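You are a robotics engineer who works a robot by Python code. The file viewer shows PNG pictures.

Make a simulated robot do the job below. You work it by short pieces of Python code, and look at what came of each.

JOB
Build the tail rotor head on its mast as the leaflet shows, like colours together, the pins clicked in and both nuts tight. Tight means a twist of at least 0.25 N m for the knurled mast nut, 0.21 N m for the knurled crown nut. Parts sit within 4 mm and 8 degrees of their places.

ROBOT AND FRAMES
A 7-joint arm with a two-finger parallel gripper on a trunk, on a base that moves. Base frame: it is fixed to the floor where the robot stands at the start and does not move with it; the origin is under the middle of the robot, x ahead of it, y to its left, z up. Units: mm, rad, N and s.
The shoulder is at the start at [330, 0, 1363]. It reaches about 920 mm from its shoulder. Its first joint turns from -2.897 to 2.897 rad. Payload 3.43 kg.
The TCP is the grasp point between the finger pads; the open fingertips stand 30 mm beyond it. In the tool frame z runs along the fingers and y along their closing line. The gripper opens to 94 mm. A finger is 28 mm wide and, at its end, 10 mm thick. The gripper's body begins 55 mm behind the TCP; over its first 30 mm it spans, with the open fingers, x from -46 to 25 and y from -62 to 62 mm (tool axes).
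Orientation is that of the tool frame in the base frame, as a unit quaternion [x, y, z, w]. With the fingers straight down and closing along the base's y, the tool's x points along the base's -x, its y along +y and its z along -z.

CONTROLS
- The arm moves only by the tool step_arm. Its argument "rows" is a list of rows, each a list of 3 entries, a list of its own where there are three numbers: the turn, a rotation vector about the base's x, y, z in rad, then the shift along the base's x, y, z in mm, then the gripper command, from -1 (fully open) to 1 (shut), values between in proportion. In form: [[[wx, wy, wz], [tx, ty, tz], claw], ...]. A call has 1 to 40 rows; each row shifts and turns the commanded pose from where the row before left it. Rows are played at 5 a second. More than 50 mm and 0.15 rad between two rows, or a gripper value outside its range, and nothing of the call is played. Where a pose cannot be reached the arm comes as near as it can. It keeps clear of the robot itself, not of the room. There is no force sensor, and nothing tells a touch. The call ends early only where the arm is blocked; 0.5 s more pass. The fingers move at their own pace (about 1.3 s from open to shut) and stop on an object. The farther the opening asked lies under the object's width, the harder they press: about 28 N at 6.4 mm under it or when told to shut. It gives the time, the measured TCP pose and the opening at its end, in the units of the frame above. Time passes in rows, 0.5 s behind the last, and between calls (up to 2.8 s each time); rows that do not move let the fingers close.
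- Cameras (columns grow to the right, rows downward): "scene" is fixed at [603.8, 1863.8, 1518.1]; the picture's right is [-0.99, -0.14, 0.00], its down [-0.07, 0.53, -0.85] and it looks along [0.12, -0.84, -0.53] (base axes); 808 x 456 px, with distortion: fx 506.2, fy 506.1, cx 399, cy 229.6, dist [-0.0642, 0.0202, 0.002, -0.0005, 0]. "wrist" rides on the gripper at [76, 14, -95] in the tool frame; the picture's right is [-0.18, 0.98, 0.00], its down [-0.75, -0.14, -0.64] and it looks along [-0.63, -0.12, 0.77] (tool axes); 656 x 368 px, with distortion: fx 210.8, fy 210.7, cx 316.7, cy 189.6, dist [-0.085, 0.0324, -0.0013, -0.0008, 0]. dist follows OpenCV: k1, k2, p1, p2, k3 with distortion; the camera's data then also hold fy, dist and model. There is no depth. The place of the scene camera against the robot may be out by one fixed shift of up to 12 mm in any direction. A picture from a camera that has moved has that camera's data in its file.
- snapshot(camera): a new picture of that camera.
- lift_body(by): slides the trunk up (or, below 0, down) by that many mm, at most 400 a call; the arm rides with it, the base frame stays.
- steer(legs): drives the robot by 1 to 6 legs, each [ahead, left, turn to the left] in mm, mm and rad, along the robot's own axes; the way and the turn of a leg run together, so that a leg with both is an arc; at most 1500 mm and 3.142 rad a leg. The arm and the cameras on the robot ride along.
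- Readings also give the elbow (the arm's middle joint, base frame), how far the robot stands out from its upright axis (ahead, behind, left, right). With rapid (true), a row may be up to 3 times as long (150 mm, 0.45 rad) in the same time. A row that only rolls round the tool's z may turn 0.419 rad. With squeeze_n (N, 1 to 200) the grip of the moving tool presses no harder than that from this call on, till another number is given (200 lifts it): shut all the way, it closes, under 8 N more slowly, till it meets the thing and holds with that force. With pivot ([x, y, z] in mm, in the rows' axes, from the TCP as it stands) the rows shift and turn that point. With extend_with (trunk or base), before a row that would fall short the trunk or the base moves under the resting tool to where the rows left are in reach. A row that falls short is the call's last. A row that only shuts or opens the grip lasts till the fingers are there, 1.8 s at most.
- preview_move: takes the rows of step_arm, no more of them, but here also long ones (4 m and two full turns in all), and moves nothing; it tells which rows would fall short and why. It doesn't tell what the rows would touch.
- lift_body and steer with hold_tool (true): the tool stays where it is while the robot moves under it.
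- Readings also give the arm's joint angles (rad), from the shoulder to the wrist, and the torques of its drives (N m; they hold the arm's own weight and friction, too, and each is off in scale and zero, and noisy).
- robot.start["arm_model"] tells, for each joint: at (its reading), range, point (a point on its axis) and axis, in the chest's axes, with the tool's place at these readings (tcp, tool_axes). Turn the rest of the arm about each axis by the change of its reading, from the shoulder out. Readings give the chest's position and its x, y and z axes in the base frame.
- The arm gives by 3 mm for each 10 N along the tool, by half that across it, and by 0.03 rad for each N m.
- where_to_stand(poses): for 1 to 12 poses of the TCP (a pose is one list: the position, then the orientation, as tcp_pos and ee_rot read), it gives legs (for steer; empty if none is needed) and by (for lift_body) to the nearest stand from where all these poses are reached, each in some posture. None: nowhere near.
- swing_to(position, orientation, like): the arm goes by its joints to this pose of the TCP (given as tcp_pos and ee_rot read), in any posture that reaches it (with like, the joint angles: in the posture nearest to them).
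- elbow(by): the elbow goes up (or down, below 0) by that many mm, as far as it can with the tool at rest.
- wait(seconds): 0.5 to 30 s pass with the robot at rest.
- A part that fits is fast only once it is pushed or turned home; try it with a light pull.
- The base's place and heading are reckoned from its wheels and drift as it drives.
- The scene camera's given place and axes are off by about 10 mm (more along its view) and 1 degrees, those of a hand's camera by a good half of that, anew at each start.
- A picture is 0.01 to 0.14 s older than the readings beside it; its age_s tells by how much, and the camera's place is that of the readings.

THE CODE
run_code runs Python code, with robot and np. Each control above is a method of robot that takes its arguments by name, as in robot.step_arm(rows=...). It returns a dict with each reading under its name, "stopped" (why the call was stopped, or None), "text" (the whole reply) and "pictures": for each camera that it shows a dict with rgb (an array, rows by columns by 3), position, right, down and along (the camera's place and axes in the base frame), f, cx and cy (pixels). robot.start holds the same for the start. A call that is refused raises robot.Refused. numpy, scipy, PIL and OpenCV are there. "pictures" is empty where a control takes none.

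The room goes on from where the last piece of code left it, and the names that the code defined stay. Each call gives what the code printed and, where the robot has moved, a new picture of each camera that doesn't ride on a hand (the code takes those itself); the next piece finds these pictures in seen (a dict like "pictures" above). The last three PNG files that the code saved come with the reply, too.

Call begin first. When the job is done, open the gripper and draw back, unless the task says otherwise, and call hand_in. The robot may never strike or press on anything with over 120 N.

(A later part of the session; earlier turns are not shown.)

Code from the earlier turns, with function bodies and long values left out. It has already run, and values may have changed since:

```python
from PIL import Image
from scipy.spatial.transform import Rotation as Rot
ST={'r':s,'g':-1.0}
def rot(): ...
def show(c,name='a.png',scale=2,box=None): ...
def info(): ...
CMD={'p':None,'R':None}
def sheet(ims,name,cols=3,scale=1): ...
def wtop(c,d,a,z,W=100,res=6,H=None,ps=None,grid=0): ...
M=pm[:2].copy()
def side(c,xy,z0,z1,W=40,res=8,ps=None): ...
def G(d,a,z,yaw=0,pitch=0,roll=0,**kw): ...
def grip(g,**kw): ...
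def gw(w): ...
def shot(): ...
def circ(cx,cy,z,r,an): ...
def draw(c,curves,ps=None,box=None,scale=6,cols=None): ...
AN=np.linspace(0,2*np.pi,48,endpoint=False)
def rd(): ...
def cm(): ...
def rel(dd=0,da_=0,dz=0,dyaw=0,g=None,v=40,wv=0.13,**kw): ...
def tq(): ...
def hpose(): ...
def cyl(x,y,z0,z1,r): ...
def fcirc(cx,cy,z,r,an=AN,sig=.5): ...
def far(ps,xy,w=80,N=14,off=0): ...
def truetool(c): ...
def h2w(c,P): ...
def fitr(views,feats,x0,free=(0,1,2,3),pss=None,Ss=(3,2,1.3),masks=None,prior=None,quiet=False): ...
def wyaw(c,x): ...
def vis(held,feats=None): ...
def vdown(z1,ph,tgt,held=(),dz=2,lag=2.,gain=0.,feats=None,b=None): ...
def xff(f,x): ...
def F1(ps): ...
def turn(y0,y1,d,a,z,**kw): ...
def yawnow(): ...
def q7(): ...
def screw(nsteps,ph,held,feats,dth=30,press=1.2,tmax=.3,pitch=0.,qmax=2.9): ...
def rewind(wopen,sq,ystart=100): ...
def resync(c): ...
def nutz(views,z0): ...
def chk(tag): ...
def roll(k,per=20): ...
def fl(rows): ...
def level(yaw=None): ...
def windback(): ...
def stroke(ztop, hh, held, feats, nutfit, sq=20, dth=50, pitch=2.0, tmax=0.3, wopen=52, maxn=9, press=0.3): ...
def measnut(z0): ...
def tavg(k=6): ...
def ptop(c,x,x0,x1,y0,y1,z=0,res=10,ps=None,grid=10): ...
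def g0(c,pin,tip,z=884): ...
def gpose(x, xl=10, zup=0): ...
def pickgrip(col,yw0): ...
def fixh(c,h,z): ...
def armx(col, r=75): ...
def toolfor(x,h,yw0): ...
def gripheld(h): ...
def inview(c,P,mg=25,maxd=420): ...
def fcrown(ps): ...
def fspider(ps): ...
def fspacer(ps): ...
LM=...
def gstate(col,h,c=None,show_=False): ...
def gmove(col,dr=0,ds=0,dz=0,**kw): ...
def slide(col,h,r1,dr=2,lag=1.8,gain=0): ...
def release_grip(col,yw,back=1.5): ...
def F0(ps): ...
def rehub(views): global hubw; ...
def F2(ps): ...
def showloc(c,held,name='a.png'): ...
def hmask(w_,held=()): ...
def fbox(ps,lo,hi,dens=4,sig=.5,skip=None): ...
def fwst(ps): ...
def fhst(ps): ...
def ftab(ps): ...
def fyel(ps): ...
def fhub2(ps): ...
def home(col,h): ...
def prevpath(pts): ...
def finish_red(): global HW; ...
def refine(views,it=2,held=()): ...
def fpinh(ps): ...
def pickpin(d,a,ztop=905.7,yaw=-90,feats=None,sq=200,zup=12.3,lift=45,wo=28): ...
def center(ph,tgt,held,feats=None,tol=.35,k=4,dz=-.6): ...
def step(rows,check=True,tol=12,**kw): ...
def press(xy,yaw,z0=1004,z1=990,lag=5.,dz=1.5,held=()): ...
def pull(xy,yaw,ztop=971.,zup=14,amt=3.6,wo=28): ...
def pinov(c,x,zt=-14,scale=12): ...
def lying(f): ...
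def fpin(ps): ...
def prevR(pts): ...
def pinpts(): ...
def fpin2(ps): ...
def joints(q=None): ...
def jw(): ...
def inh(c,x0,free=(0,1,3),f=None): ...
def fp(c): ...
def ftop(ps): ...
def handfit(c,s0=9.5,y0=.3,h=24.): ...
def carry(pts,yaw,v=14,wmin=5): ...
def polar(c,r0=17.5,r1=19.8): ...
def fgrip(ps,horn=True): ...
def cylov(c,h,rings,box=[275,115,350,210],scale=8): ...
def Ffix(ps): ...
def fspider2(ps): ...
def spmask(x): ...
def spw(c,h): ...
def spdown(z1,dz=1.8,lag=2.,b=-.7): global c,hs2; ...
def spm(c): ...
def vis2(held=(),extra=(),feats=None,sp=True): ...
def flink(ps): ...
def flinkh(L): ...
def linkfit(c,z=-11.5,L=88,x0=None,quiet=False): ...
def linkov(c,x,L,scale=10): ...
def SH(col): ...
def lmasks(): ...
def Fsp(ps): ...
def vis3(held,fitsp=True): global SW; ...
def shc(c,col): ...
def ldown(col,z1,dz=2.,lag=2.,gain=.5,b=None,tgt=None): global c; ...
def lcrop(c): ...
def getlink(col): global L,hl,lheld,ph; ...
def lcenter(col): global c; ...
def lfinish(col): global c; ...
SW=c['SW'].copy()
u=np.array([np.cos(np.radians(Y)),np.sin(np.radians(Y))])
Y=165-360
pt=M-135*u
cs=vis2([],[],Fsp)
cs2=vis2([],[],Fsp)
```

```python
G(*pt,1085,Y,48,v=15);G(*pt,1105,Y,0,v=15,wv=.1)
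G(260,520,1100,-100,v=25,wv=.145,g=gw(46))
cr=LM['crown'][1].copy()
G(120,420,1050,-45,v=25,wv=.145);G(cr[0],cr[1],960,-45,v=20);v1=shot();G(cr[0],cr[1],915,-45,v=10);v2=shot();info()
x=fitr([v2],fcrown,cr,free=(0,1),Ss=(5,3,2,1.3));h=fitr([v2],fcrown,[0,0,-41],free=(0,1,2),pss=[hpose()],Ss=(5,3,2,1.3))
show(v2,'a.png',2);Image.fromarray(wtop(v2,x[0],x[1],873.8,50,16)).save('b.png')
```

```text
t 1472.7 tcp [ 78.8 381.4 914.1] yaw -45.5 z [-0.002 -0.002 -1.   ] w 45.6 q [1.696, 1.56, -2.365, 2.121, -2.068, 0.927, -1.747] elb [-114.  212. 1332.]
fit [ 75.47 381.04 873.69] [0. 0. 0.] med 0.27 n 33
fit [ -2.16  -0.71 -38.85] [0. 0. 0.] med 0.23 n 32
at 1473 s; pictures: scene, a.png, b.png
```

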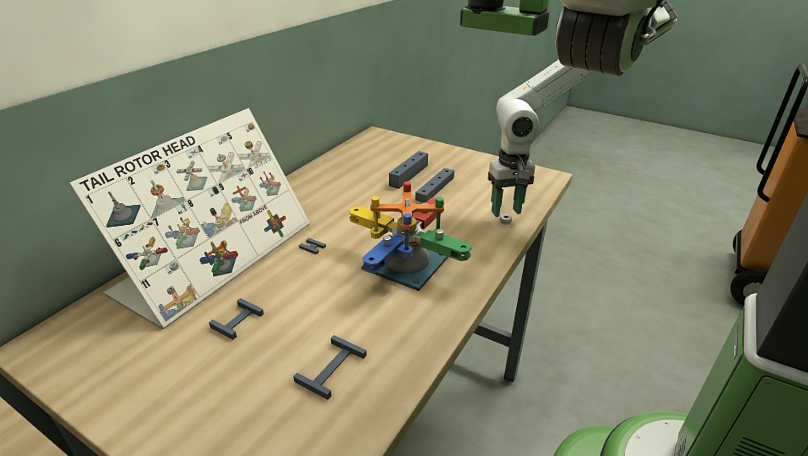

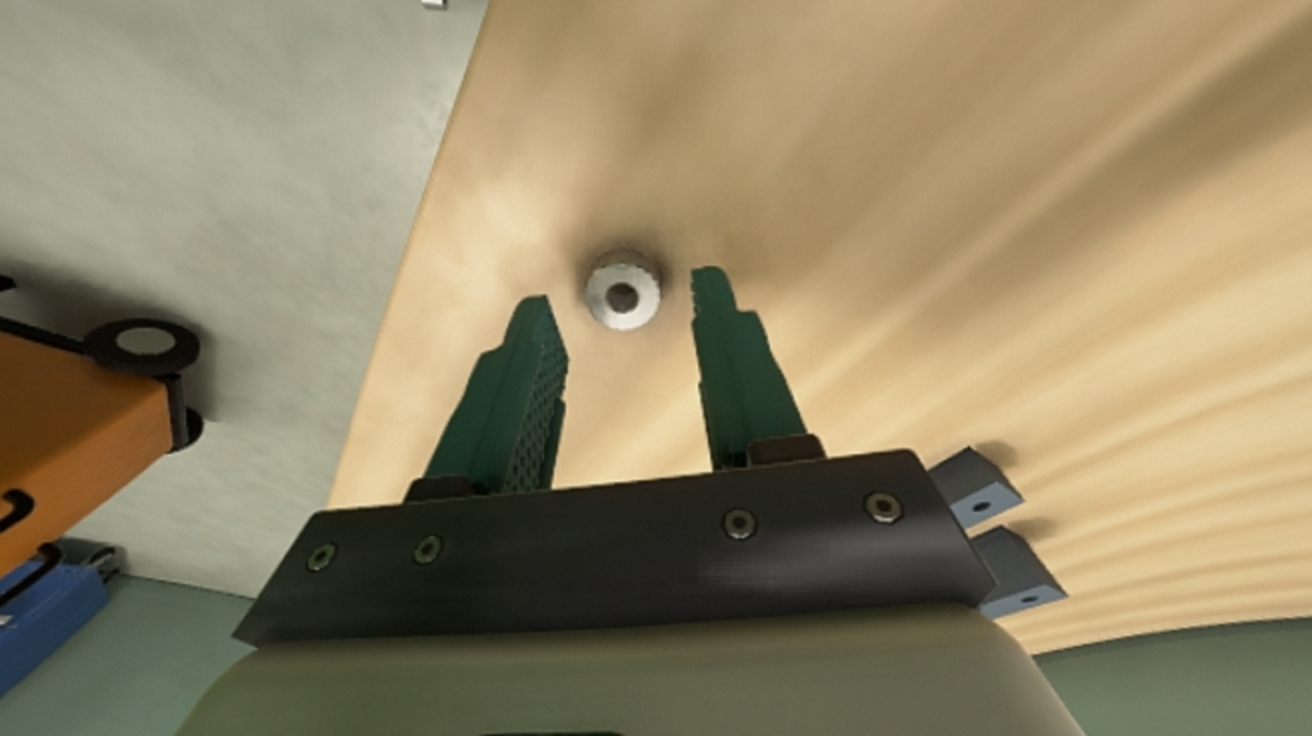

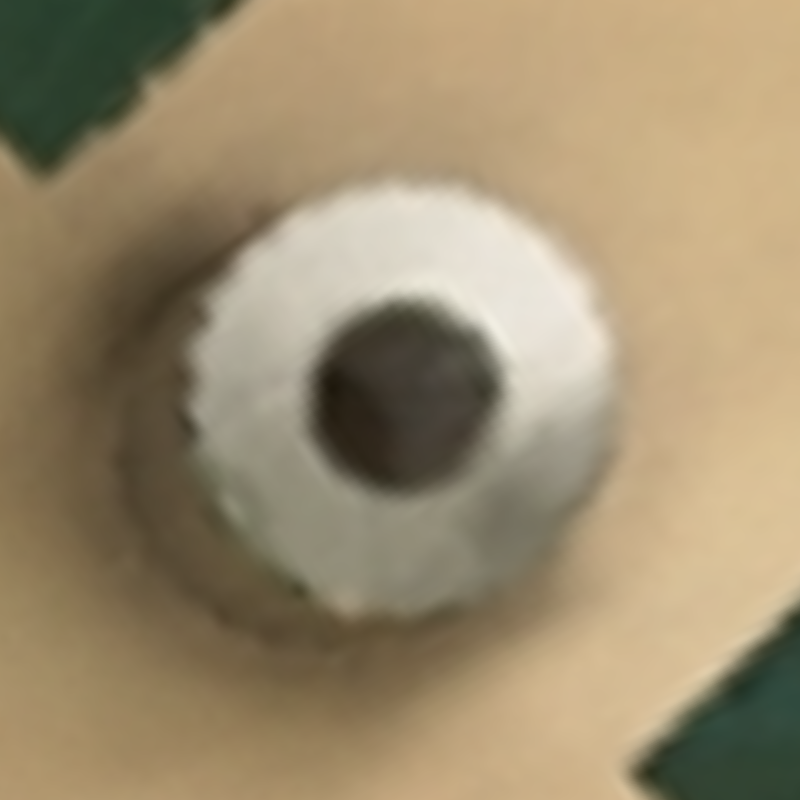

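```python
G(x[0]-1.8,x[1]-.3,896,-45,v=6)
def cfit(c,z,x0=(0,.4),free=(0,1),quiet=True): return fitr([c],fcrown,[*x0,z],free=free,pss=[hpose()],Ss=(4,2,1.3),quiet=quiet)
c=shot();h=cfit(c,873.8-rd()[2],quiet=False);v=Rot.from_rotvec([0,0,np.radians(-45)]).apply([h[0],h[1]-.4,0]);rel(v[0],v[1],-2)
for i in range(5):
    rel(dz=-1.2);c=shot();print(cm().round(1),rd().round(1),cfit(c,-18,free=(0,1,2))[:3].round(2),cfit(c,-17)[:2].round(2),tq()[1:5])
```

```text
fit [  0.81   1.49 -21.  ] [0. 0. 0.] med 0.35 n 35
[ 75.  381.  892.8] [ 77.1 380.  892.1] [ -0.75   0.54 -17.94] [-1.39  0.66] [15.32  8.03  4.19  0.99]
[ 75.  381.  891.6] [ 74.6 379.6 891.4] [ -1.17   0.45 -16.37] [-0.72  0.39] [14.6   7.36  4.43  0.84]
[ 75.  381.  890.4] [ 75.2 380.7 890.6] [ -1.09   0.27 -15.78] [-0.22  0.07] [14.93  7.18  3.83  0.74]
[ 75.  381.  889.2] [ 75.1 380.6 890.5] [ -1.37   0.36 -15.33] [-0.17  0.17] [14.03  7.43  4.11  0.83]
[ 75. 381. 888.] [ 75.2 380.7 890.5] [ -1.31   0.24 -15.41] [-0.19  0.04] [12.28  5.68  2.9   0.6 ]
at 1477 s; pictures: scene
```

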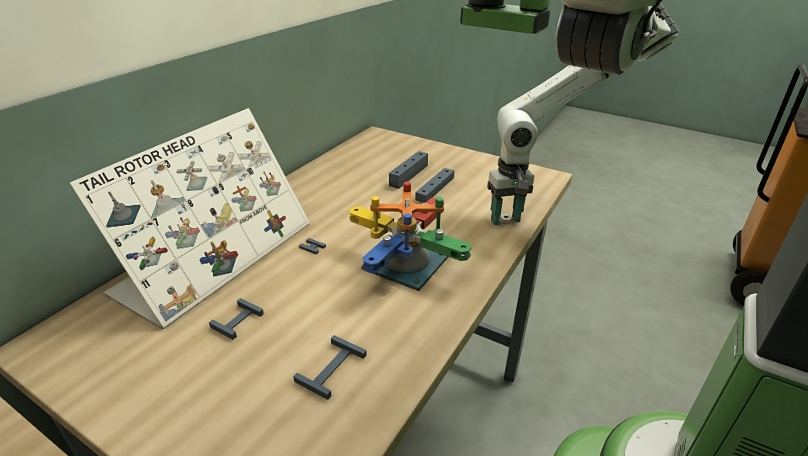

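```python
rel(dz=6);rel(dz=-2.1);c=shot();h=cfit(c,-18.6,quiet=False);cfit(c,-18.6,free=(0,1,2),quiet=False);print(rd())
print('w',grip(1,squeeze_n=20));cg=shot();rel(dz=25,v=5);c2=shot();print(ST['r']['width']);LM.pop('crown')
hc=cfit(c2,-18.6,quiet=False);cfit(c2,-18.6,free=(0,1,2),quiet=False)
CRR=[(0,5.6),(0,13.5),(-12,13.5)]
Image.fromarray(np.hstack([cylov(c,h,CRR),cylov(cg,hc,CRR),cylov(c2,hc,CRR)])).save('a.png')
```

```text
fit [  0.93  -0.62 -18.6 ] [0. 0. 0.] med 0.31 n 36
fit [ -0.41  -0.24 -16.69] [0. 0. 0.] med 0.24 n 36
[ 76.345 381.647 892.1  ]
w 27.2
27.2
fit [  0.75   0.5  -18.6 ] [0. 0. 0.] med 0.39 n 20
fit [ -0.52   0.71 -16.72] [0. 0. 0.] med 0.34 n 18
at 1481 s; pictures: scene, a.png
```

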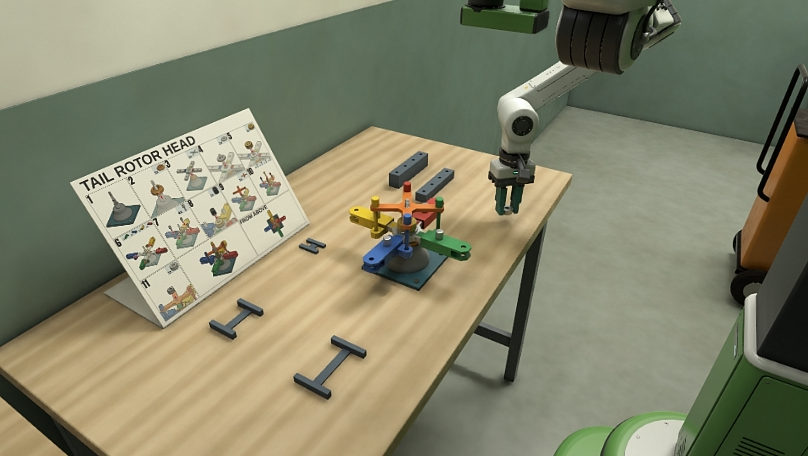

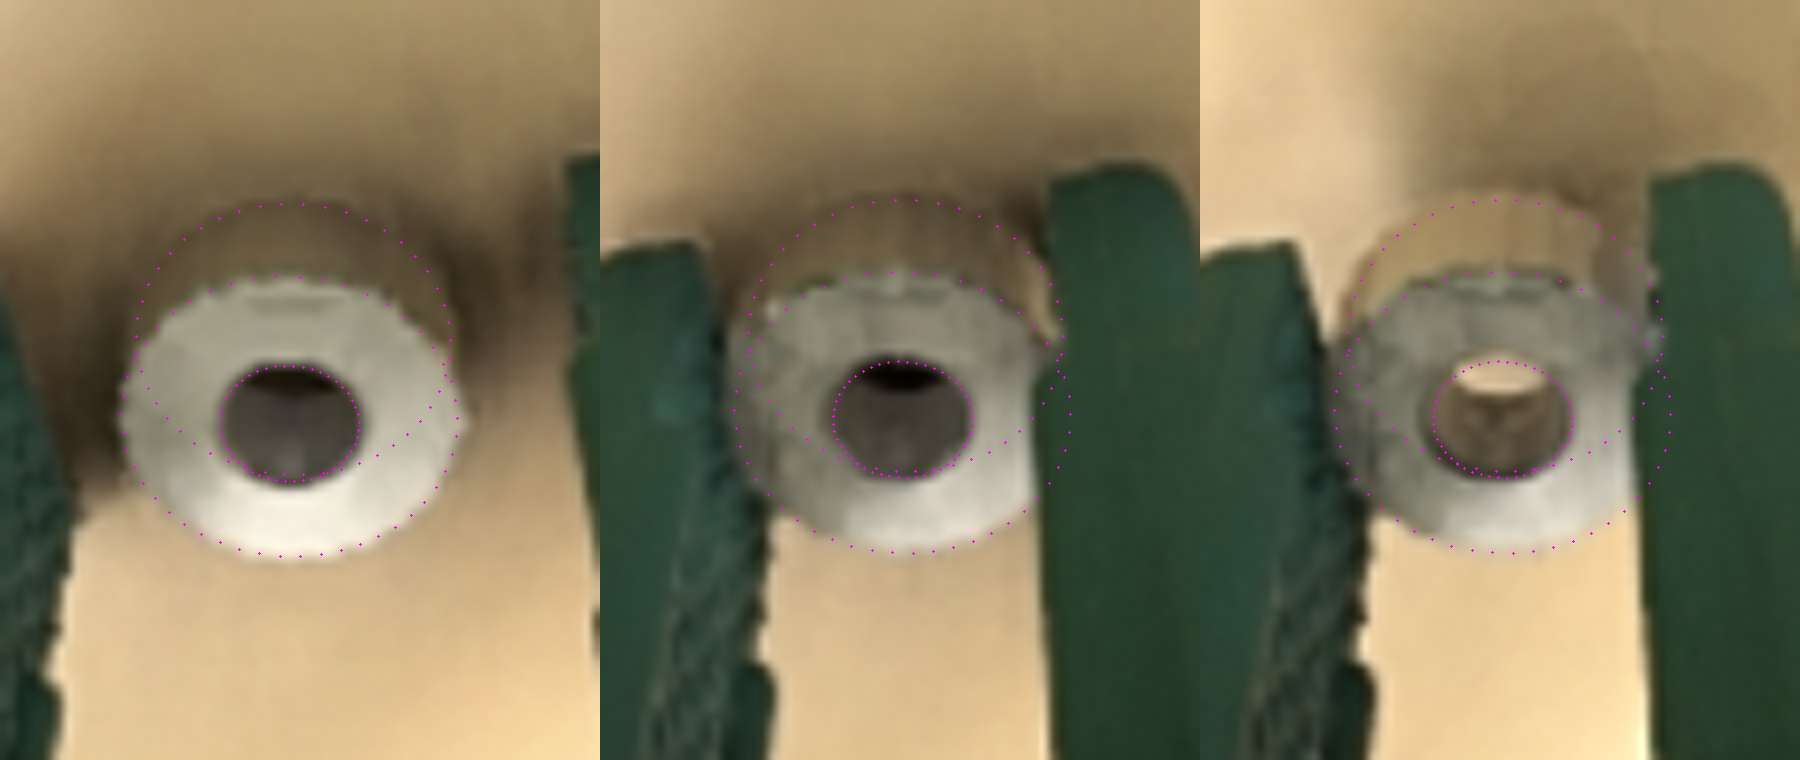

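```python
ph=np.array([.55,.15,-30.4]);held=[cyl(.55,.15,-31.5,-17.5,15)]
carry([(170,440,930,-45),(190,480,1000,-10),(200,520,1070,20),(*M,1070,55)],0);print(q7())
if q7()>-2.7: rel(dyaw=(q7()+2.75)*57.3,wv=.1)
print(q7(),yawnow())
rel(dz=-14,v=4)
def vis4(held): 
    return vis2(held,lmasks(),Fsp)
def ccenter(k=4):
    global c
    for i in range(k):
        c=vis4(held);P=h2w(c,ph);er=M-P[:2];print(er.round(2),P.round(1),(truetool(c)[1]-cm()).round(1),c['dl'].round(1))
        if np.abs(er).max()<.3: break
        if i<k-1: rel(*(er*(.9 if i==0 else .6)),-.5)
ccenter();showloc(c,held)
Image.fromarray(draw(c,[circ(*M,1019,4,AN),circ(*M,1004,5.5,AN)],box=[275,115,350,210],scale=10)).save('b.png')
```

```text
[170 440 930 -45] 27.2
[ 190  480 1000  -10] 27.2
[ 200  520 1070   20] 27.2
[ 199.  654. 1070.   55.] 27.2
-2.635
-2.751 61.60580373105889
[-1.67 -0.79] [ 200.9  654.4 1024.6] [ 1.5  0.1 -1. ] [-0.2 -0.8 -0.8 -0.1 -1.5 -0.3]
[-0.08  0.16] [ 199.3  653.5 1024.1] [ 1.4 -0.1 -1. ] [ 0.7  0.7 -0.2  1.4 -1.6  0.7]
at 1492 s; pictures: scene, a.png, b.png
```

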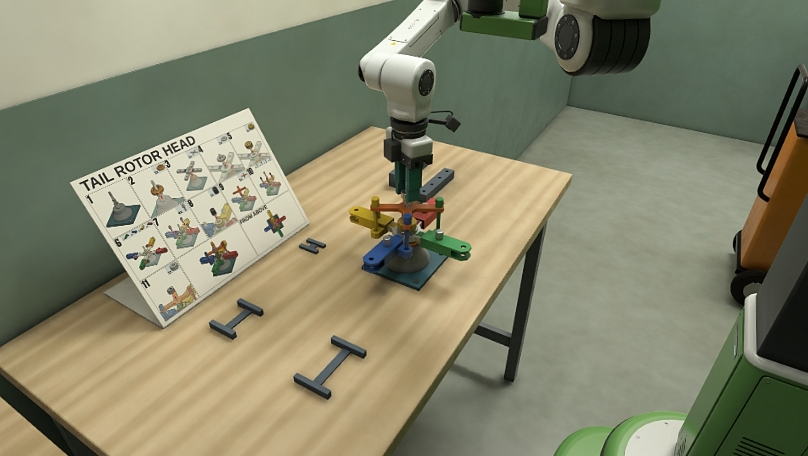

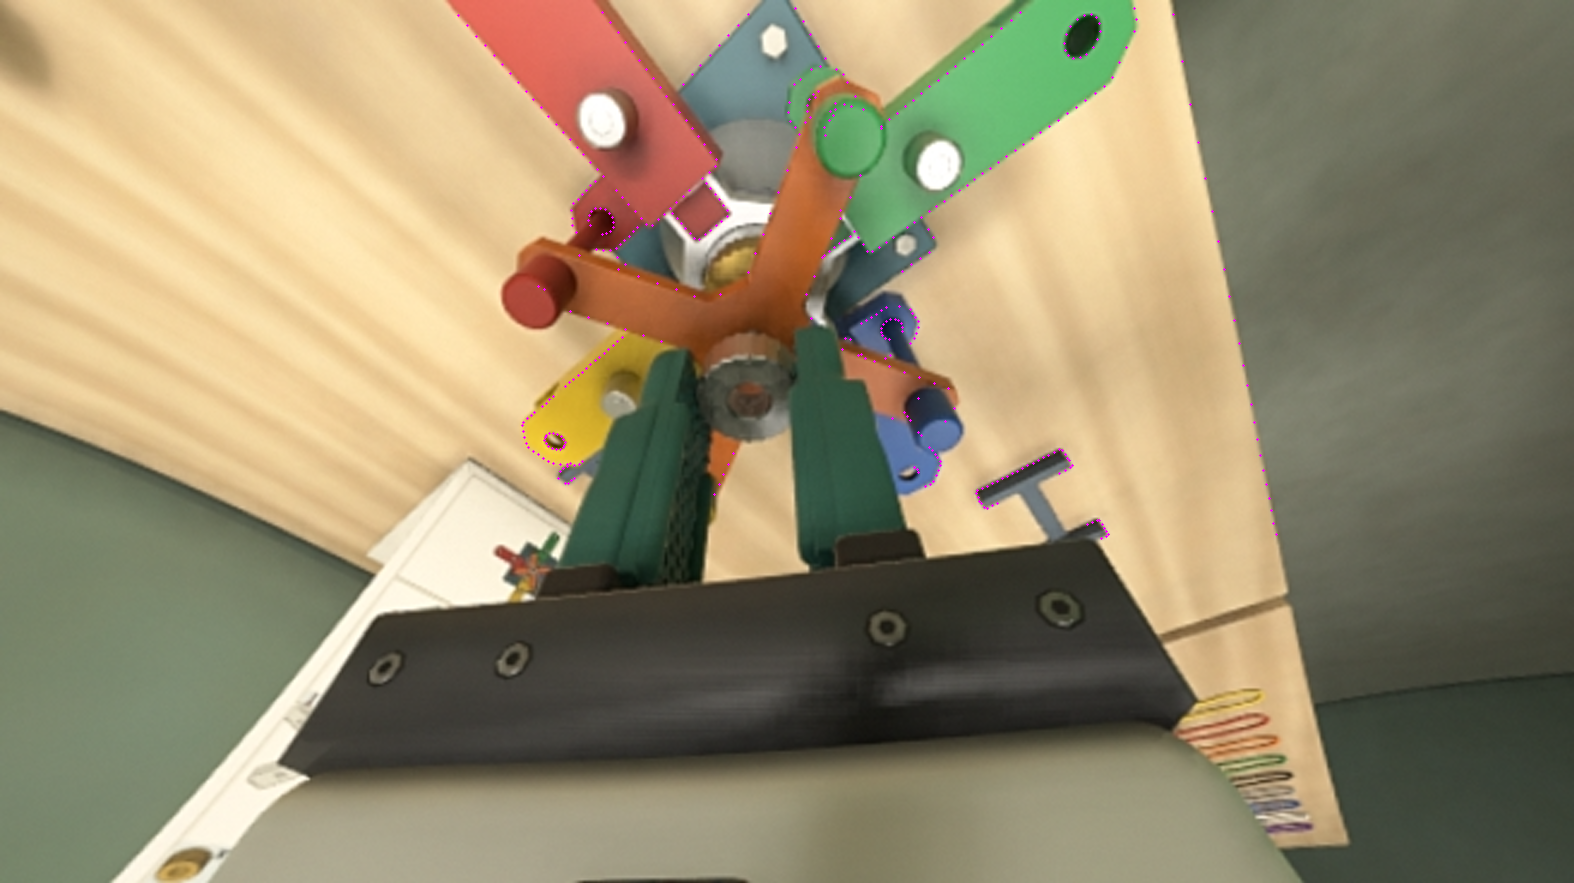

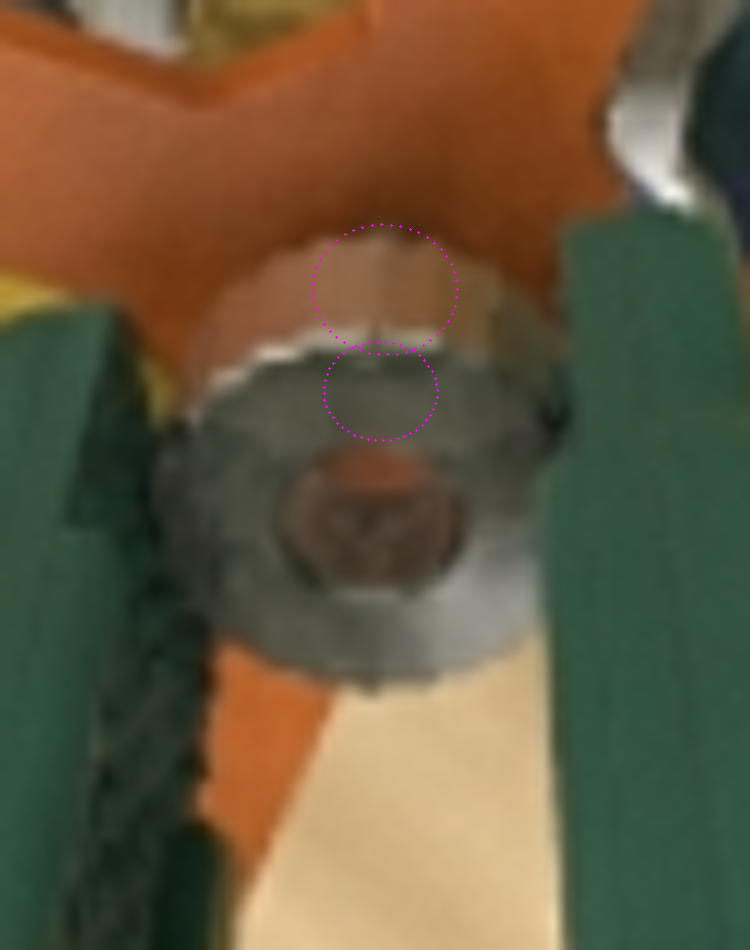

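```python
b=-.6
while cm()[2]>1034:
    rel(dz=-1.5);c=vis4(held);P=h2w(c,ph);l=truetool(c)[1][2]-cm()[2]-b;h=cfit(c,-18.6)
    print('cmd %.1f'%cm()[2],(P-[*M,0]).round(2),'lag %.1f'%l,h[:2].round(2),ST['r']['width'],tq()[1:5])
    if l>1.7: break
    er=M-P[:2]
    if np.abs(er).max()>.45 and P[2]>1019.5: rel(*(er*.5),0)
Image.fromarray(draw(c,[circ(*M,1019,4,AN)],box=[275,115,350,210],scale=10)).save('b.png')
```

```text
cmd 1054.0 [   0.71   -0.39 1022.03] lag -1.0 [0.33 0.66] 27.2 [14.25  9.32  2.47  1.04]
cmd 1052.5 [  -0.1     0.   1020.59] lag -0.9 [ 0.32 -0.73] 27.2 [14.08  9.68  2.97  1.05]
cmd 1051.0 [   0.47    0.03 1019.48] lag -0.5 [0.84 0.61] 27.2 [13.93  9.86  2.68  1.07]
cmd 1049.5 [   0.7     0.04 1017.96] lag -0.5 [0.68 0.33] 27.2 [13.85 10.12  2.54  0.89]
cmd 1048.0 [  -0.18    0.56 1016.99] lag -0.0 [0.71 0.48] 27.2 [14.18  8.87  1.79  1.23]
cmd 1046.5 [   0.36    0.42 1015.53] lag 0.0 [0.53 0.54] 27.2 [13.37  8.77  2.3   0.93]
cmd 1045.0 [   0.44    0.34 1013.9 ] lag -0.1 [0.81 0.38] 27.2 [14.12  9.57  2.05  0.99]
cmd 1043.5 [   0.44    0.36 1011.54] lag -1.0 [0.7  0.51] 27.2 [14.28  9.15  3.14  1.16]
cmd 1042.0 [   0.38    0.37 1011.42] lag 0.4 [0.79 0.4 ] 27.2 [13.79  8.46  4.32  1.21]
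cmd 1040.5 [   0.57    0.57 1009.67] lag 0.2 [ 0.63 -0.57] 27.2 [13.28  7.72  3.41  1.32]
cmd 1039.0 [   0.55    0.57 1009.64] lag 1.6 [ 0.68 -0.45] 27.2 [13.95  7.75  2.49  0.8 ]
cmd 1037.5 [   0.55    0.49 1009.36] lag 2.9 [1.15 0.42] 27.4 [13.01  6.53  1.9   0.64]
at 1500 s; pictures: scene, b.png
```

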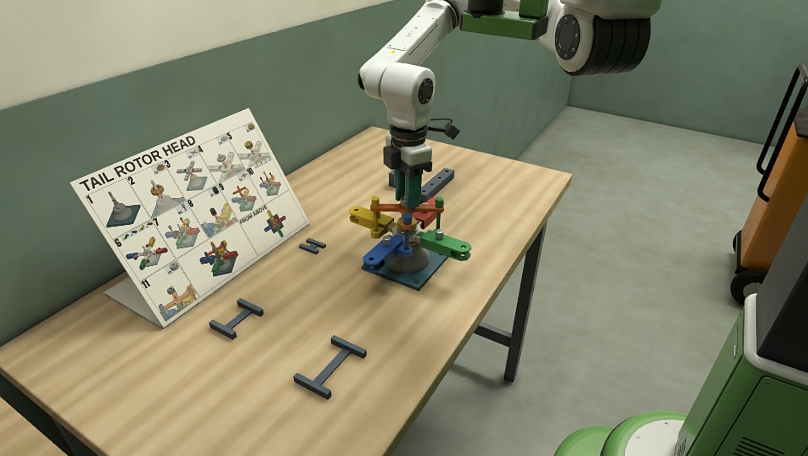

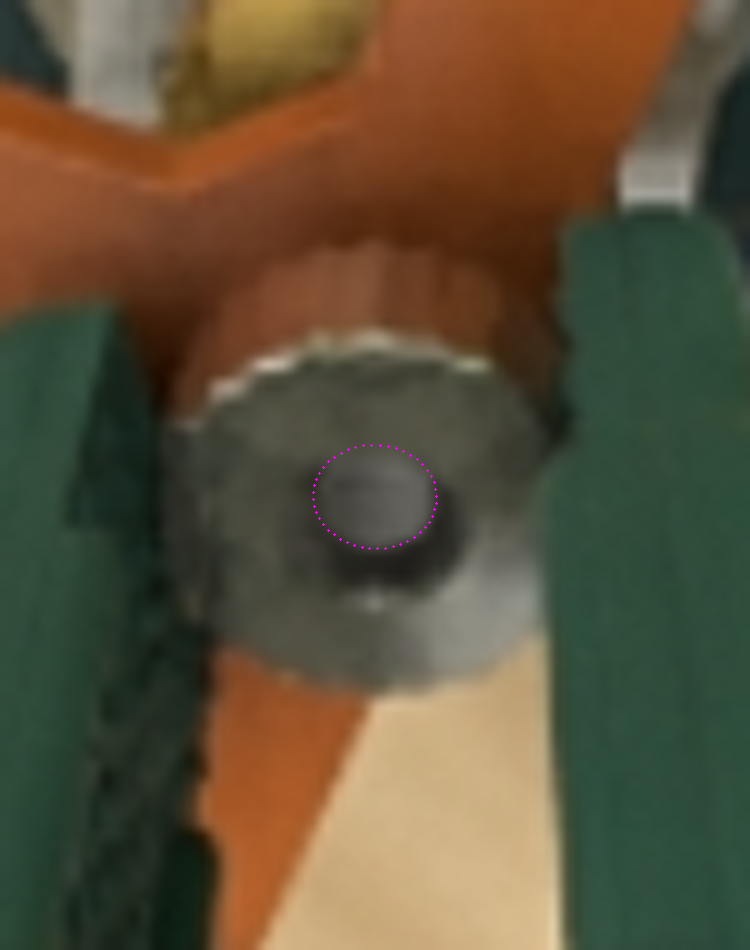

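```python
def cturn(dth=40,pitch=1.5,tmax=.2,maxn=9,held_=None,wv=.14):
    global c
    y0=0;res='end'
    for i in range(maxn):
        if q7()+np.radians(dth)>2.92: break
        rel(dz=-pitch*dth/360,dyaw=-dth,wv=wv);y0+=dth
        c=vis4(held);p=truetool(c)[1];lagy=np.degrees((rot()*CMD['R'].inv()).as_rotvec()[2]);h=cfit(c,-18.6);t=tq()[6]
        if abs(t)>.12: t=tavg(4)[6]
        print('turn',y0,'tcp',(p-[*M,0]).round(2),'lagz %.1f'%(p[2]-cm()[2]),'lag %.2f'%lagy,'t7 %.2f'%t,ST['r']['width'],h[:2].round(1),tq()[1:5])
        if abs(t)>tmax: res='torque';break
    return res
rel(dz=1.6,da_=-.3,dd=-.3)
print(cturn())
Image.fromarray(draw(c,[circ(*M,1019,4,AN)],box=[275,115,350,210],scale=10)).save('b.png')
```

```text
turn 40 tcp [  -0.04   -0.49 1039.78] lagz 0.9 lag -0.13 t7 -0.02 27.1 [1.7 0.4] [13.1   8.27  3.82  1.37]
turn 80 tcp [  -0.6     0.11 1039.11] lagz 0.4 lag -0.05 t7 -0.04 26.7 [2.5 0.6] [14.48  7.37  3.42  0.98]
turn 120 tcp [  -0.6     0.2  1038.92] lagz 0.4 lag -0.13 t7 -0.01 26.8 [2.4 0.1] [13.37  8.53  3.31  0.83]
turn 160 tcp [  -0.23    0.15 1038.46] lagz 0.2 lag -0.23 t7 -0.03 26.7 [ 2.2 -0.1] [11.92  7.6   4.73  1.24]
turn 200 tcp [  -0.1     0.65 1038.44] lagz 0.3 lag 0.11 t7 0.03 26.7 [ 2.1 -0.2] [12.69  8.21  4.33  1.15]
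turn 240 tcp [   0.23    0.18 1038.09] lagz 0.2 lag 0.01 t7 0.05 26.7 [1.8 0.2] [12.27  7.22  4.72  1.07]
turn 280 tcp [   0.44    0.39 1037.83] lagz 0.1 lag -0.06 t7 0.02 26.7 [2.  0.3] [12.63  8.57  4.22  1.12]
turn 320 tcp [   0.13    0.04 1037.64] lagz 0.1 lag 0.11 t7 0.03 26.7 [2.3 0.1] [12.83  9.55  4.54  1.2 ]
end
at 1511 s; pictures: scene, b.png
```

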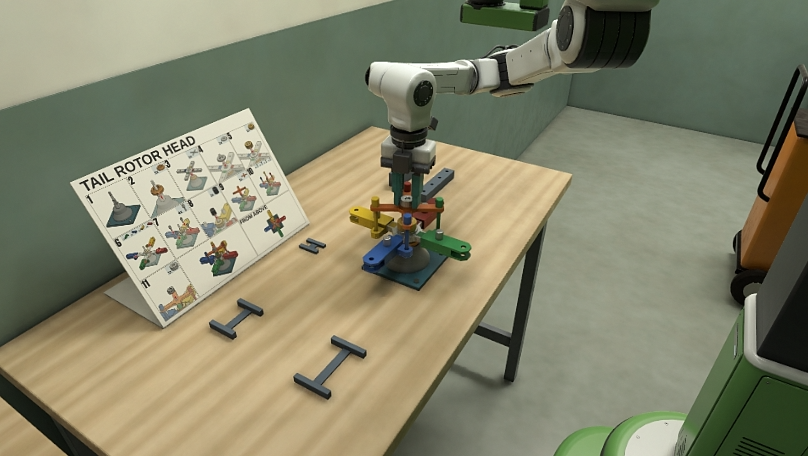

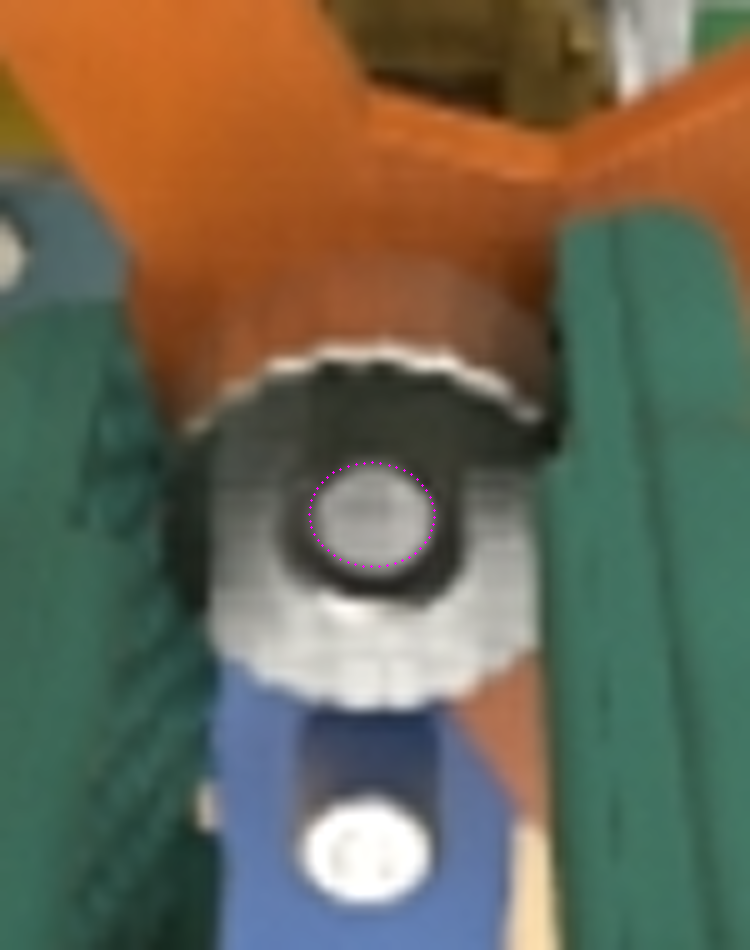

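```python
def fcrown2(ps): return [fcirc(0,0,0,13.7,far(ps,(0,0),70,20),.4),fcirc(0,0,0,13.7,far(ps,(0,0),50,14,180),.4)]
def cz(c,z0): return fitr([c],fcrown2,[*M,z0],free=(2,),Ss=(2.5,1.5,1.2),quiet=True)[2]
def cback(z0,wo=42):
    grip(gw(wo));zs=[];vs=[]
    tot=(q7()+2.75)*57.3
    for i in range(3):
        c=vis4([]);vs.append(c);zs.append(cz(c,z0));roll(tot/3)
    c=vis4([]);vs.append(c);zs.append(cz(c,z0))
    x=fitr(vs,fcrown2,[*M,np.median(zs)],free=(0,1,2),Ss=(2,1.3),quiet=True)
    print('nut z',np.round(zs,2),(x[:3]-[*M,0]).round(2),'q7',q7());return x[2],vs
info();zn,vs=cback(1020.5);info()
sheet([draw(k,[circ(*M,1019,4,AN),circ(*M,zn,13.7,AN)],box=[275,115,350,210],scale=6) for k in vs],'b.png',cols=4)
```

```text
t 1511.5 tcp [ 198.8  653.8 1037.7] yaw 101.8 z [ 0.006  0.006 -1.   ] w 26.7 q [0.97, 1.129, -1.709, 2.234, -2.004, 1.73, 2.625] elb [ 129.  331. 1206.]
nut z [1021.12 1020.98 1021.2  1021.25] [   0.09   -0.04 1021.19] q7 -2.47
t 1517.8 tcp [ 198.5  653.3 1036.9] yaw 49.7 z [ 0.001 -0.002 -1.   ] w 41.6 q [0.663, 1.768, -2.159, 2.199, -1.77, 0.983, -2.47] elb [ 217.  382. 1430.]
at 1518 s; pictures: scene, b.png
```

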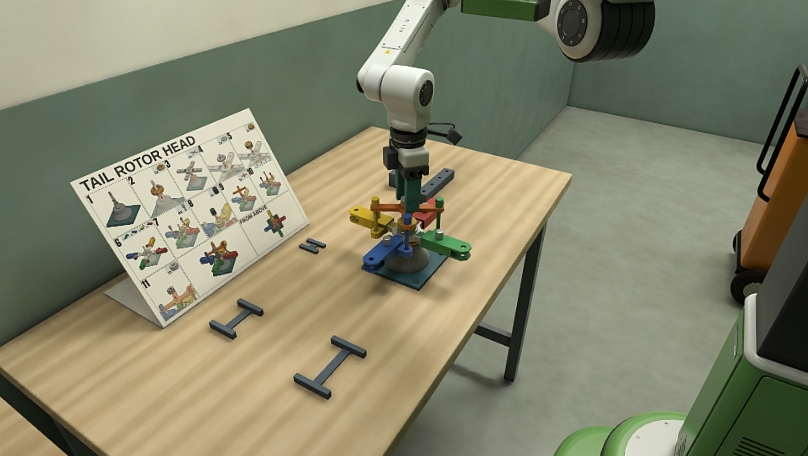

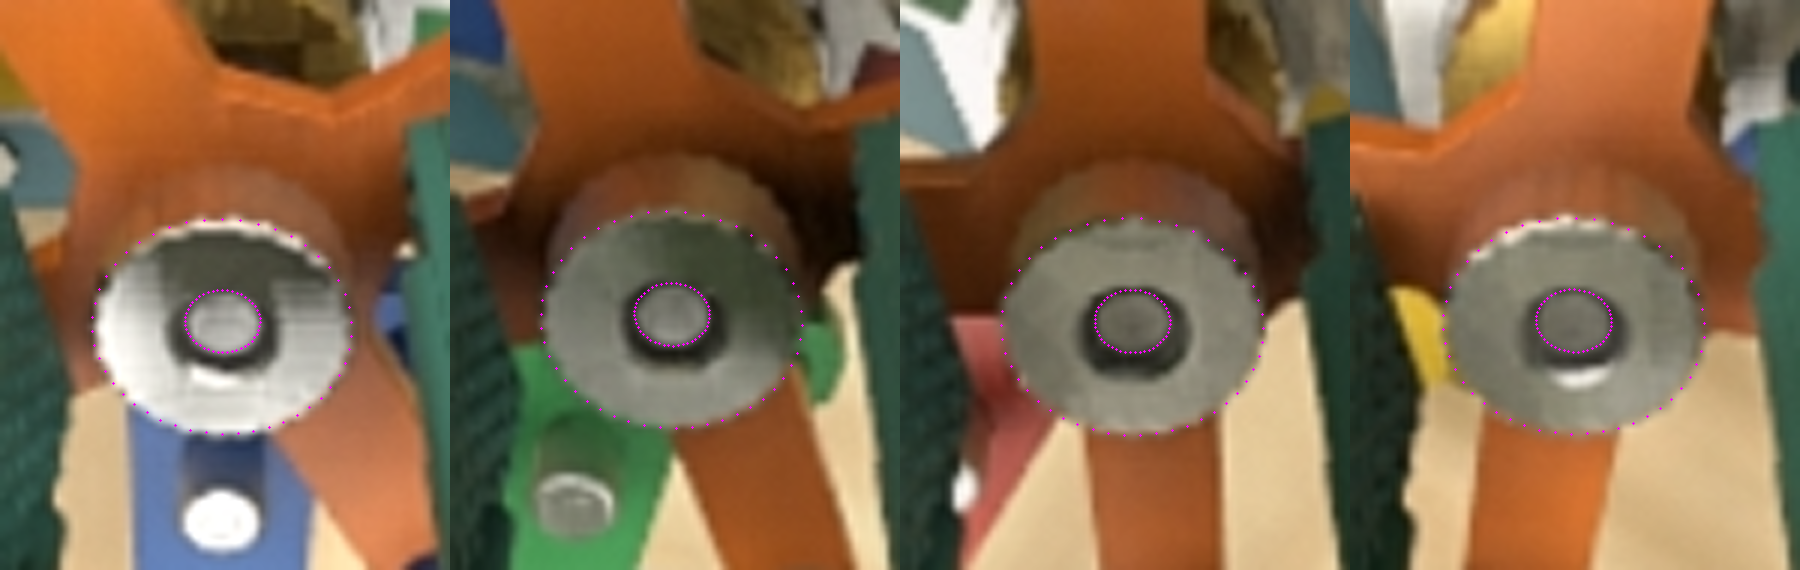

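```python
def cgrip(zn,hh=19.,sq=20):
    global c
    if q7()>-2.65: roll((q7()+2.75)*57.3)
    c=vis4([]);p=truetool(c)[1];er=np.r_[M,zn+hh]-p;rel(*er)
    c=vis4([]);p=truetool(c)[1];print('pre',(p-[*M,zn]).round(2),(cm()-[*M,zn]).round(2))
    w=grip(1,squeeze_n=sq);c=vis4(held);p=truetool(c)[1];print('grip',w,(p-[*M,zn]).round(2))
cgrip(zn);print(cturn(dth=40,pitch=1.5,tmax=.2));zn,vs=cback(zn-1.2)
```

```text
pre [-0.18 -0.37 19.73] [-2.49 -0.59 20.61]
grip 26.8 [-0.05 -0.62 19.94]
turn 40 tcp [  -0.47   -0.69 1041.31] lagz -0.3 lag -0.48 t7 0.05 26.8 [-0.5  0.2] [14.18  8.03  3.34  1.19]
turn 80 tcp [  -0.59    0.23 1040.89] lagz -0.5 lag -0.28 t7 -0.04 26.8 [-0.3  0.9] [14.2   9.24  2.88  1.14]
turn 120 tcp [  -0.8     0.53 1040.83] lagz -0.4 lag -0.28 t7 0.03 26.8 [-0.2  0.8] [14.1   8.93  3.81  1.28]
turn 160 tcp [  -0.5     0.31 1040.35] lagz -0.6 lag -0.08 t7 -0.05 26.7 [-0.6  0.6] [14.05  8.2   3.64  1.36]
turn 200 tcp [   0.03    0.62 1040.49] lagz -0.3 lag -0.51 t7 0.01 26.7 [0.1 0.5] [13.53  8.49  3.67  1.4 ]
turn 240 tcp [   0.12    0.02 1040.25] lagz -0.3 lag -0.50 t7 0.10 26.7 [-0.5  1. ] [12.22  9.02  4.58  1.35]
turn 280 tcp [   0.43    0.25 1040.11] lagz -0.3 lag -0.42 t7 0.07 26.7 [-0.4  0.8] [13.2   8.87  4.83  1.28]
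turn 320 tcp [   0.3     0.13 1039.86] lagz -0.3 lag -0.29 t7 0.05 26.7 [-0.8  0.9] [11.79  8.39  4.18  1.19]
end
nut z [1019.97 1019.62 1019.9  1019.7 ] [   0.07   -0.09 1019.85] q7 -2.532
at 1538 s; pictures: scene
```

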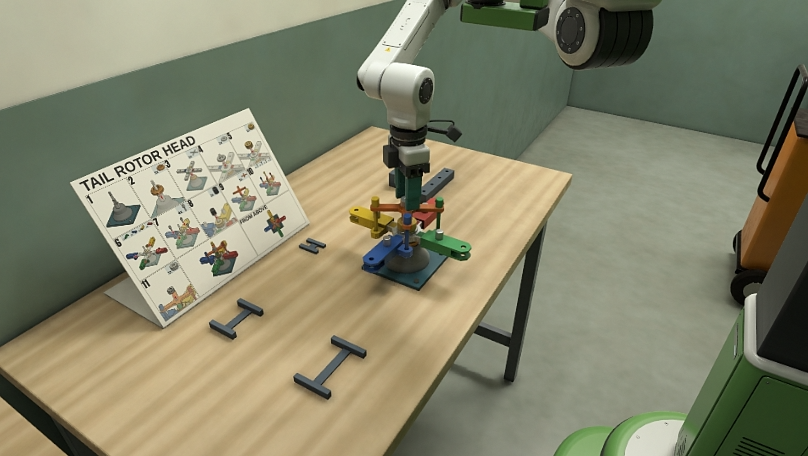

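```python
for k in range(2):
    cgrip(zn,hh=18.6);res=cturn(dth=40,pitch=1.5,tmax=.17);print(res)
    if res=='torque': break
    zn,vs=cback(zn-1.33)
```

```text
pre [-0.28  0.04 19.01] [-2.38  0.21 19.45]
grip 27.1 [ 0.05 -0.57 18.68]
turn 40 tcp [  -0.25   -0.47 1038.79] lagz -0.3 lag -0.36 t7 -0.01 27.1 [ 0.3 -0. ] [13.65  9.95  2.83  1.18]
turn 80 tcp [  -0.5     0.3  1038.39] lagz -0.5 lag -0.12 t7 0.04 27.1 [0.6 0.5] [14.7   8.46  2.21  0.79]
turn 120 tcp [  -0.68    0.36 1038.25] lagz -0.5 lag 0.04 t7 0.09 27.1 [0.7 0.6] [14.23  9.26  1.82  0.88]
turn 160 tcp [  -0.14    0.54 1037.95] lagz -0.5 lag -0.02 t7 0.05 27.1 [0.6 0.6] [14.78  8.93  3.72  1.24]
turn 200 tcp [   0.33    0.85 1038.09] lagz -0.2 lag -0.06 t7 0.03 27.1 [0.9 0.6] [12.58  9.2   3.86  1.25]
turn 240 tcp [   0.53    0.3  1037.81] lagz -0.3 lag -0.17 t7 -0.02 27.1 [0.6 0.7] [12.4   9.95  4.26  1.27]
turn 280 tcp [   0.71    0.15 1037.69] lagz -0.2 lag 0.11 t7 0.01 27.1 [ 0.3 -0.2] [11.43  8.81  5.42  2.03]
turn 320 tcp [   0.39    0.02 1037.38] lagz -0.3 lag -0.04 t7 0.09 27.1 [0.4 0.8] [11.28 10.12  4.49  1.26]
end
nut z [1018.56 1018.14 1018.72 1018.46] [   0.14   -0.08 1018.47] q7 -2.508
pre [ 0.36  1.11 18.34] [-2.14  0.42 20.33]
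grip 27.1 [ 0.59  0.76 18.78]
turn 40 tcp [   0.01   -0.36 1037.45] lagz -1.1 lag -0.25 t7 0.06 26.4 [-0.   0.2] [13.64  9.82  3.52  1.42]
turn 80 tcp [  -0.11    0.23 1037.06] lagz -1.3 lag -0.05 t7 0.01 26.4 [0.1 0.6] [14.69 10.28  3.49  1.44]
turn 120 tcp [  -0.51    0.37 1037.03] lagz -1.2 lag -0.21 t7 0.01 26.4 [ 0.5 -0.2] [14.01 10.26  3.56  1.41]
turn 160 tcp [  -0.41    0.46 1036.68] lagz -1.3 lag 0.21 t7 -0.02 26.4 [0.4 0.7] [13.29 10.46  3.4   1.54]
turn 200 tcp [   0.15    0.93 1036.88] lagz -0.9 lag -0.17 t7 0.01 26.4 [0.5 0.7] [13.19  9.94  4.69  1.83]
turn 240 tcp [   0.44    0.3  1036.56] lagz -1.0 lag -0.27 t7 -0.03 26.4 [ 0.7 -0.3] [12.07  9.55  5.06  1.75]
turn 280 tcp [   0.76    0.26 1036.51] lagz -0.9 lag 0.07 t7 -0.04 26.4 [0.4 0.8] [11.54 10.23  4.27  1.3 ]
turn 320 tcp [   0.42    0.03 1036.22] lagz -1.0 lag -0.06 t7 0.05 26.4 [ 0.1 -0.1] [11.18  9.72  6.36  1.31]
end
nut z [1017.24 1016.83 1017.12 1017.17] [   0.16   -0.02 1017.13] q7 -2.508
at 1578 s; pictures: scene
```

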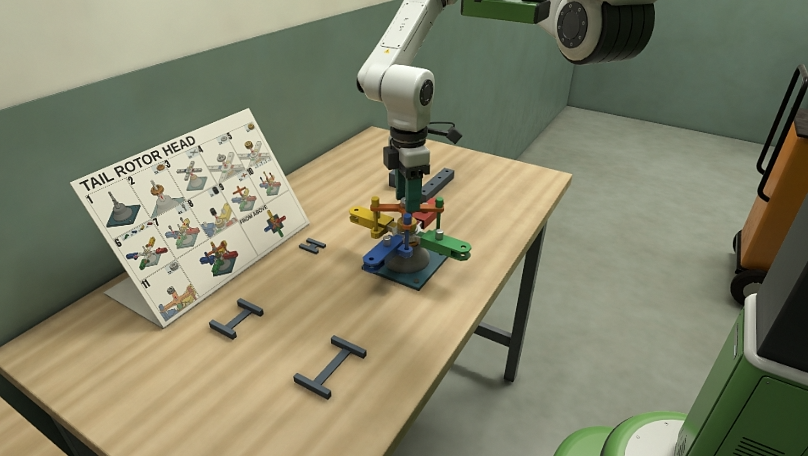

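```python
cgrip(zn,hh=18.8,sq=200)
tot=0
while q7()<2.6:
    rel(dz=-1.5*12/360,dyaw=-12,wv=.11);tot+=12;t=tavg(3)[6];lagy=np.degrees((rot()*CMD['R'].inv()).as_rotvec()[2])
    print(tot,'t7 %.2f lag %.2f'%(t,lagy),ST['r']['width'])
    if t>.13: break
c=vis3(held);print(truetool(c)[1]-[*M,0],c['SW']-SW,cz(c,zn-.6));show(c,'a.png',2)
```

```text
pre [-0.1  -0.19 18.44] [-2.36 -0.1  20.07]
grip 26.9 [ 0.21  0.02 18.48]
12 t7 -0.01 lag 0.21 26.9
24 t7 -0.01 lag 0.09 26.9
36 t7 0.05 lag 0.16 26.9
48 t7 0.01 lag -0.02 26.9
60 t7 -0.01 lag 0.21 26.9
72 t7 -0.02 lag 0.16 26.9
84 t7 0.03 lag 0.28 26.9
96 t7 0.01 lag 0.29 26.9
108 t7 0.01 lag 0.04 26.9
120 t7 0.00 lag -0.01 26.9
132 t7 0.02 lag -0.22 26.9
144 t7 0.04 lag -0.00 26.9
156 t7 0.11 lag 0.10 26.9
168 t7 0.09 lag 0.14 26.9
180 t7 0.18 lag 0.11 26.9
[  -0.18     0.435 1035.238] [-0.915  1.94   0.    -0.02   0.     0.   ] 1016.2136516393546
at 1600 s; pictures: scene, a.png
```

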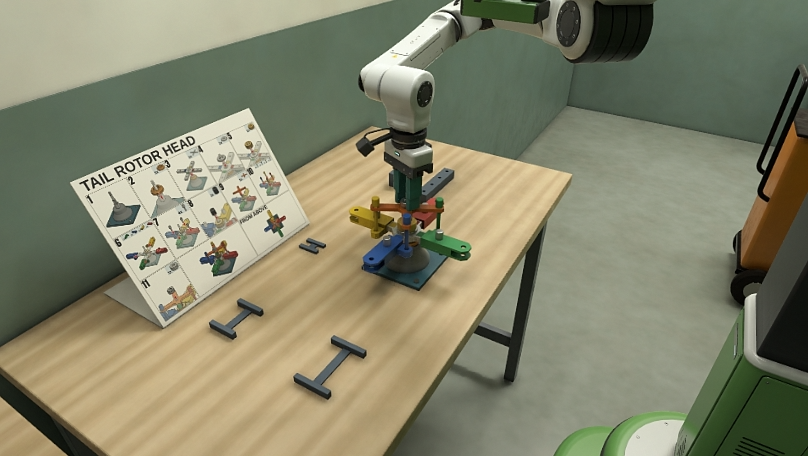

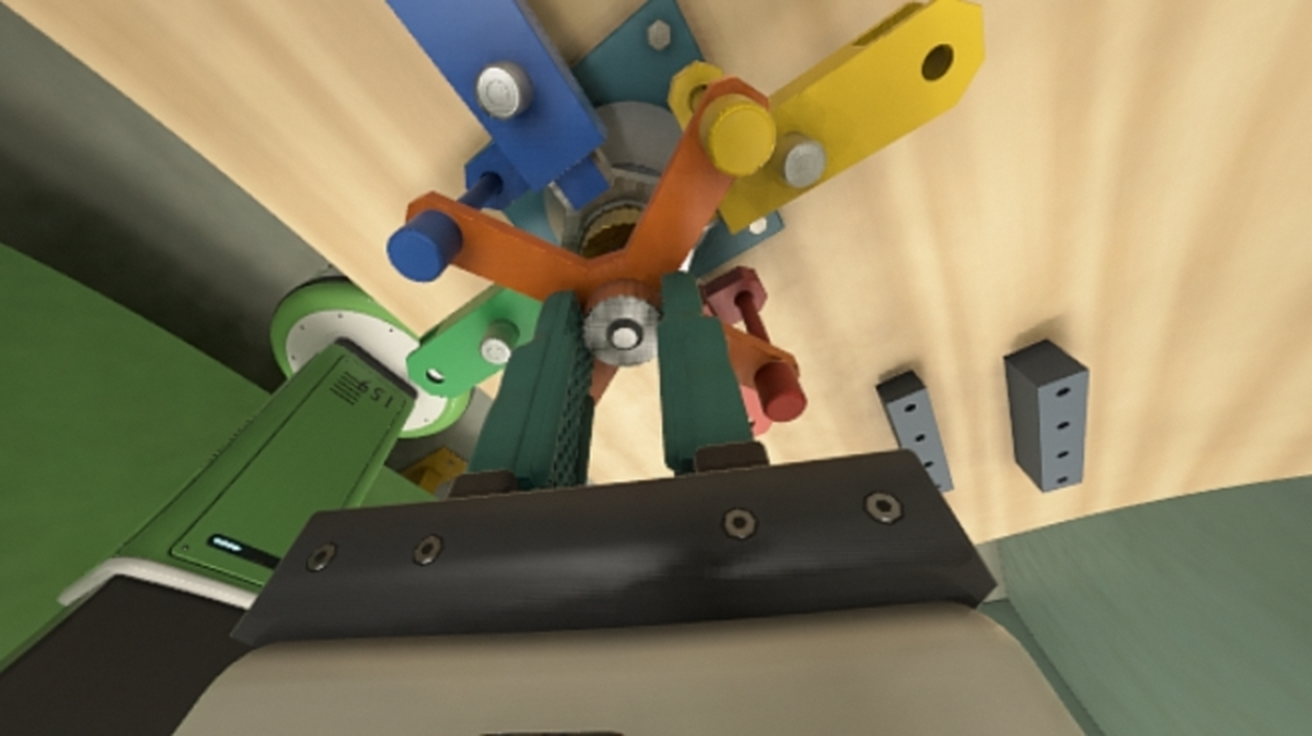

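```python
hi=0
for i in range(16):
    if q7()>2.85: break
    rel(dz=-1.5*4/360,dyaw=-4,wv=.04);tot+=4;t=tavg(5)[6];lagy=np.degrees((rot()*CMD['R'].inv()).as_rotvec()[2])
    c=vis3(held)
    print(tot,'t7 %.2f lag %.2f'%(t,lagy),ST['r']['width'],'spider %.1f'%np.degrees(c['SW'][3]),(truetool(c)[1]-[*M,0]).round(1))
    hi=hi+1 if t>.32 else 0
    if hi>=2 or t>.42: break
show(c,'a.png',2)
```

```text
184 t7 0.15 lag 0.06 26.9 spider 28.7 [  -0.1    0.6 1035.3]
188 t7 0.09 lag 0.34 26.9 spider 28.1 [  -0.1    0.5 1035.2]
192 t7 0.10 lag 0.03 26.9 spider 27.4 [   0.1    0.5 1035.3]
196 t7 0.19 lag -0.02 26.9 spider 26.4 [   0.1    0.6 1035.6]
200 t7 0.15 lag 0.46 26.9 spider 26.4 [   0.     0.6 1035.4]
204 t7 0.18 lag 0.27 26.9 spider 29.2 [  -0.1    0.6 1035.3]
208 t7 0.21 lag 0.12 27.0 spider 29.4 [  -0.     0.6 1035.5]
212 t7 0.10 lag -0.03 27.0 spider 29.5 [   0.     0.5 1035.7]
216 t7 0.17 lag 0.30 27.3 spider 29.0 [   0.3    0.6 1036.2]
220 t7 0.15 lag 0.18 26.8 spider 29.7 [   0.     0.3 1036.5]
224 t7 0.03 lag -0.05 26.3 spider 28.9 [   0.1    0.4 1036.8]
228 t7 0.03 lag -0.05 26.3 spider 28.6 [  -0.1    0.1 1036.9]
232 t7 0.17 lag 0.29 26.3 spider 28.3 [  -0.5   -0.1 1036.9]
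236 t7 0.16 lag 0.28 26.3 spider 28.8 [  -0.6    0.3 1037. ]
240 t7 0.18 lag 0.24 26.4 spider 31.8 [  -0.4    0.2 1036.9]
244 t7 0.21 lag 0.06 26.4 spider 31.1 [  -0.3    0.3 1036.9]
at 1633 s; pictures: scene, a.png
```

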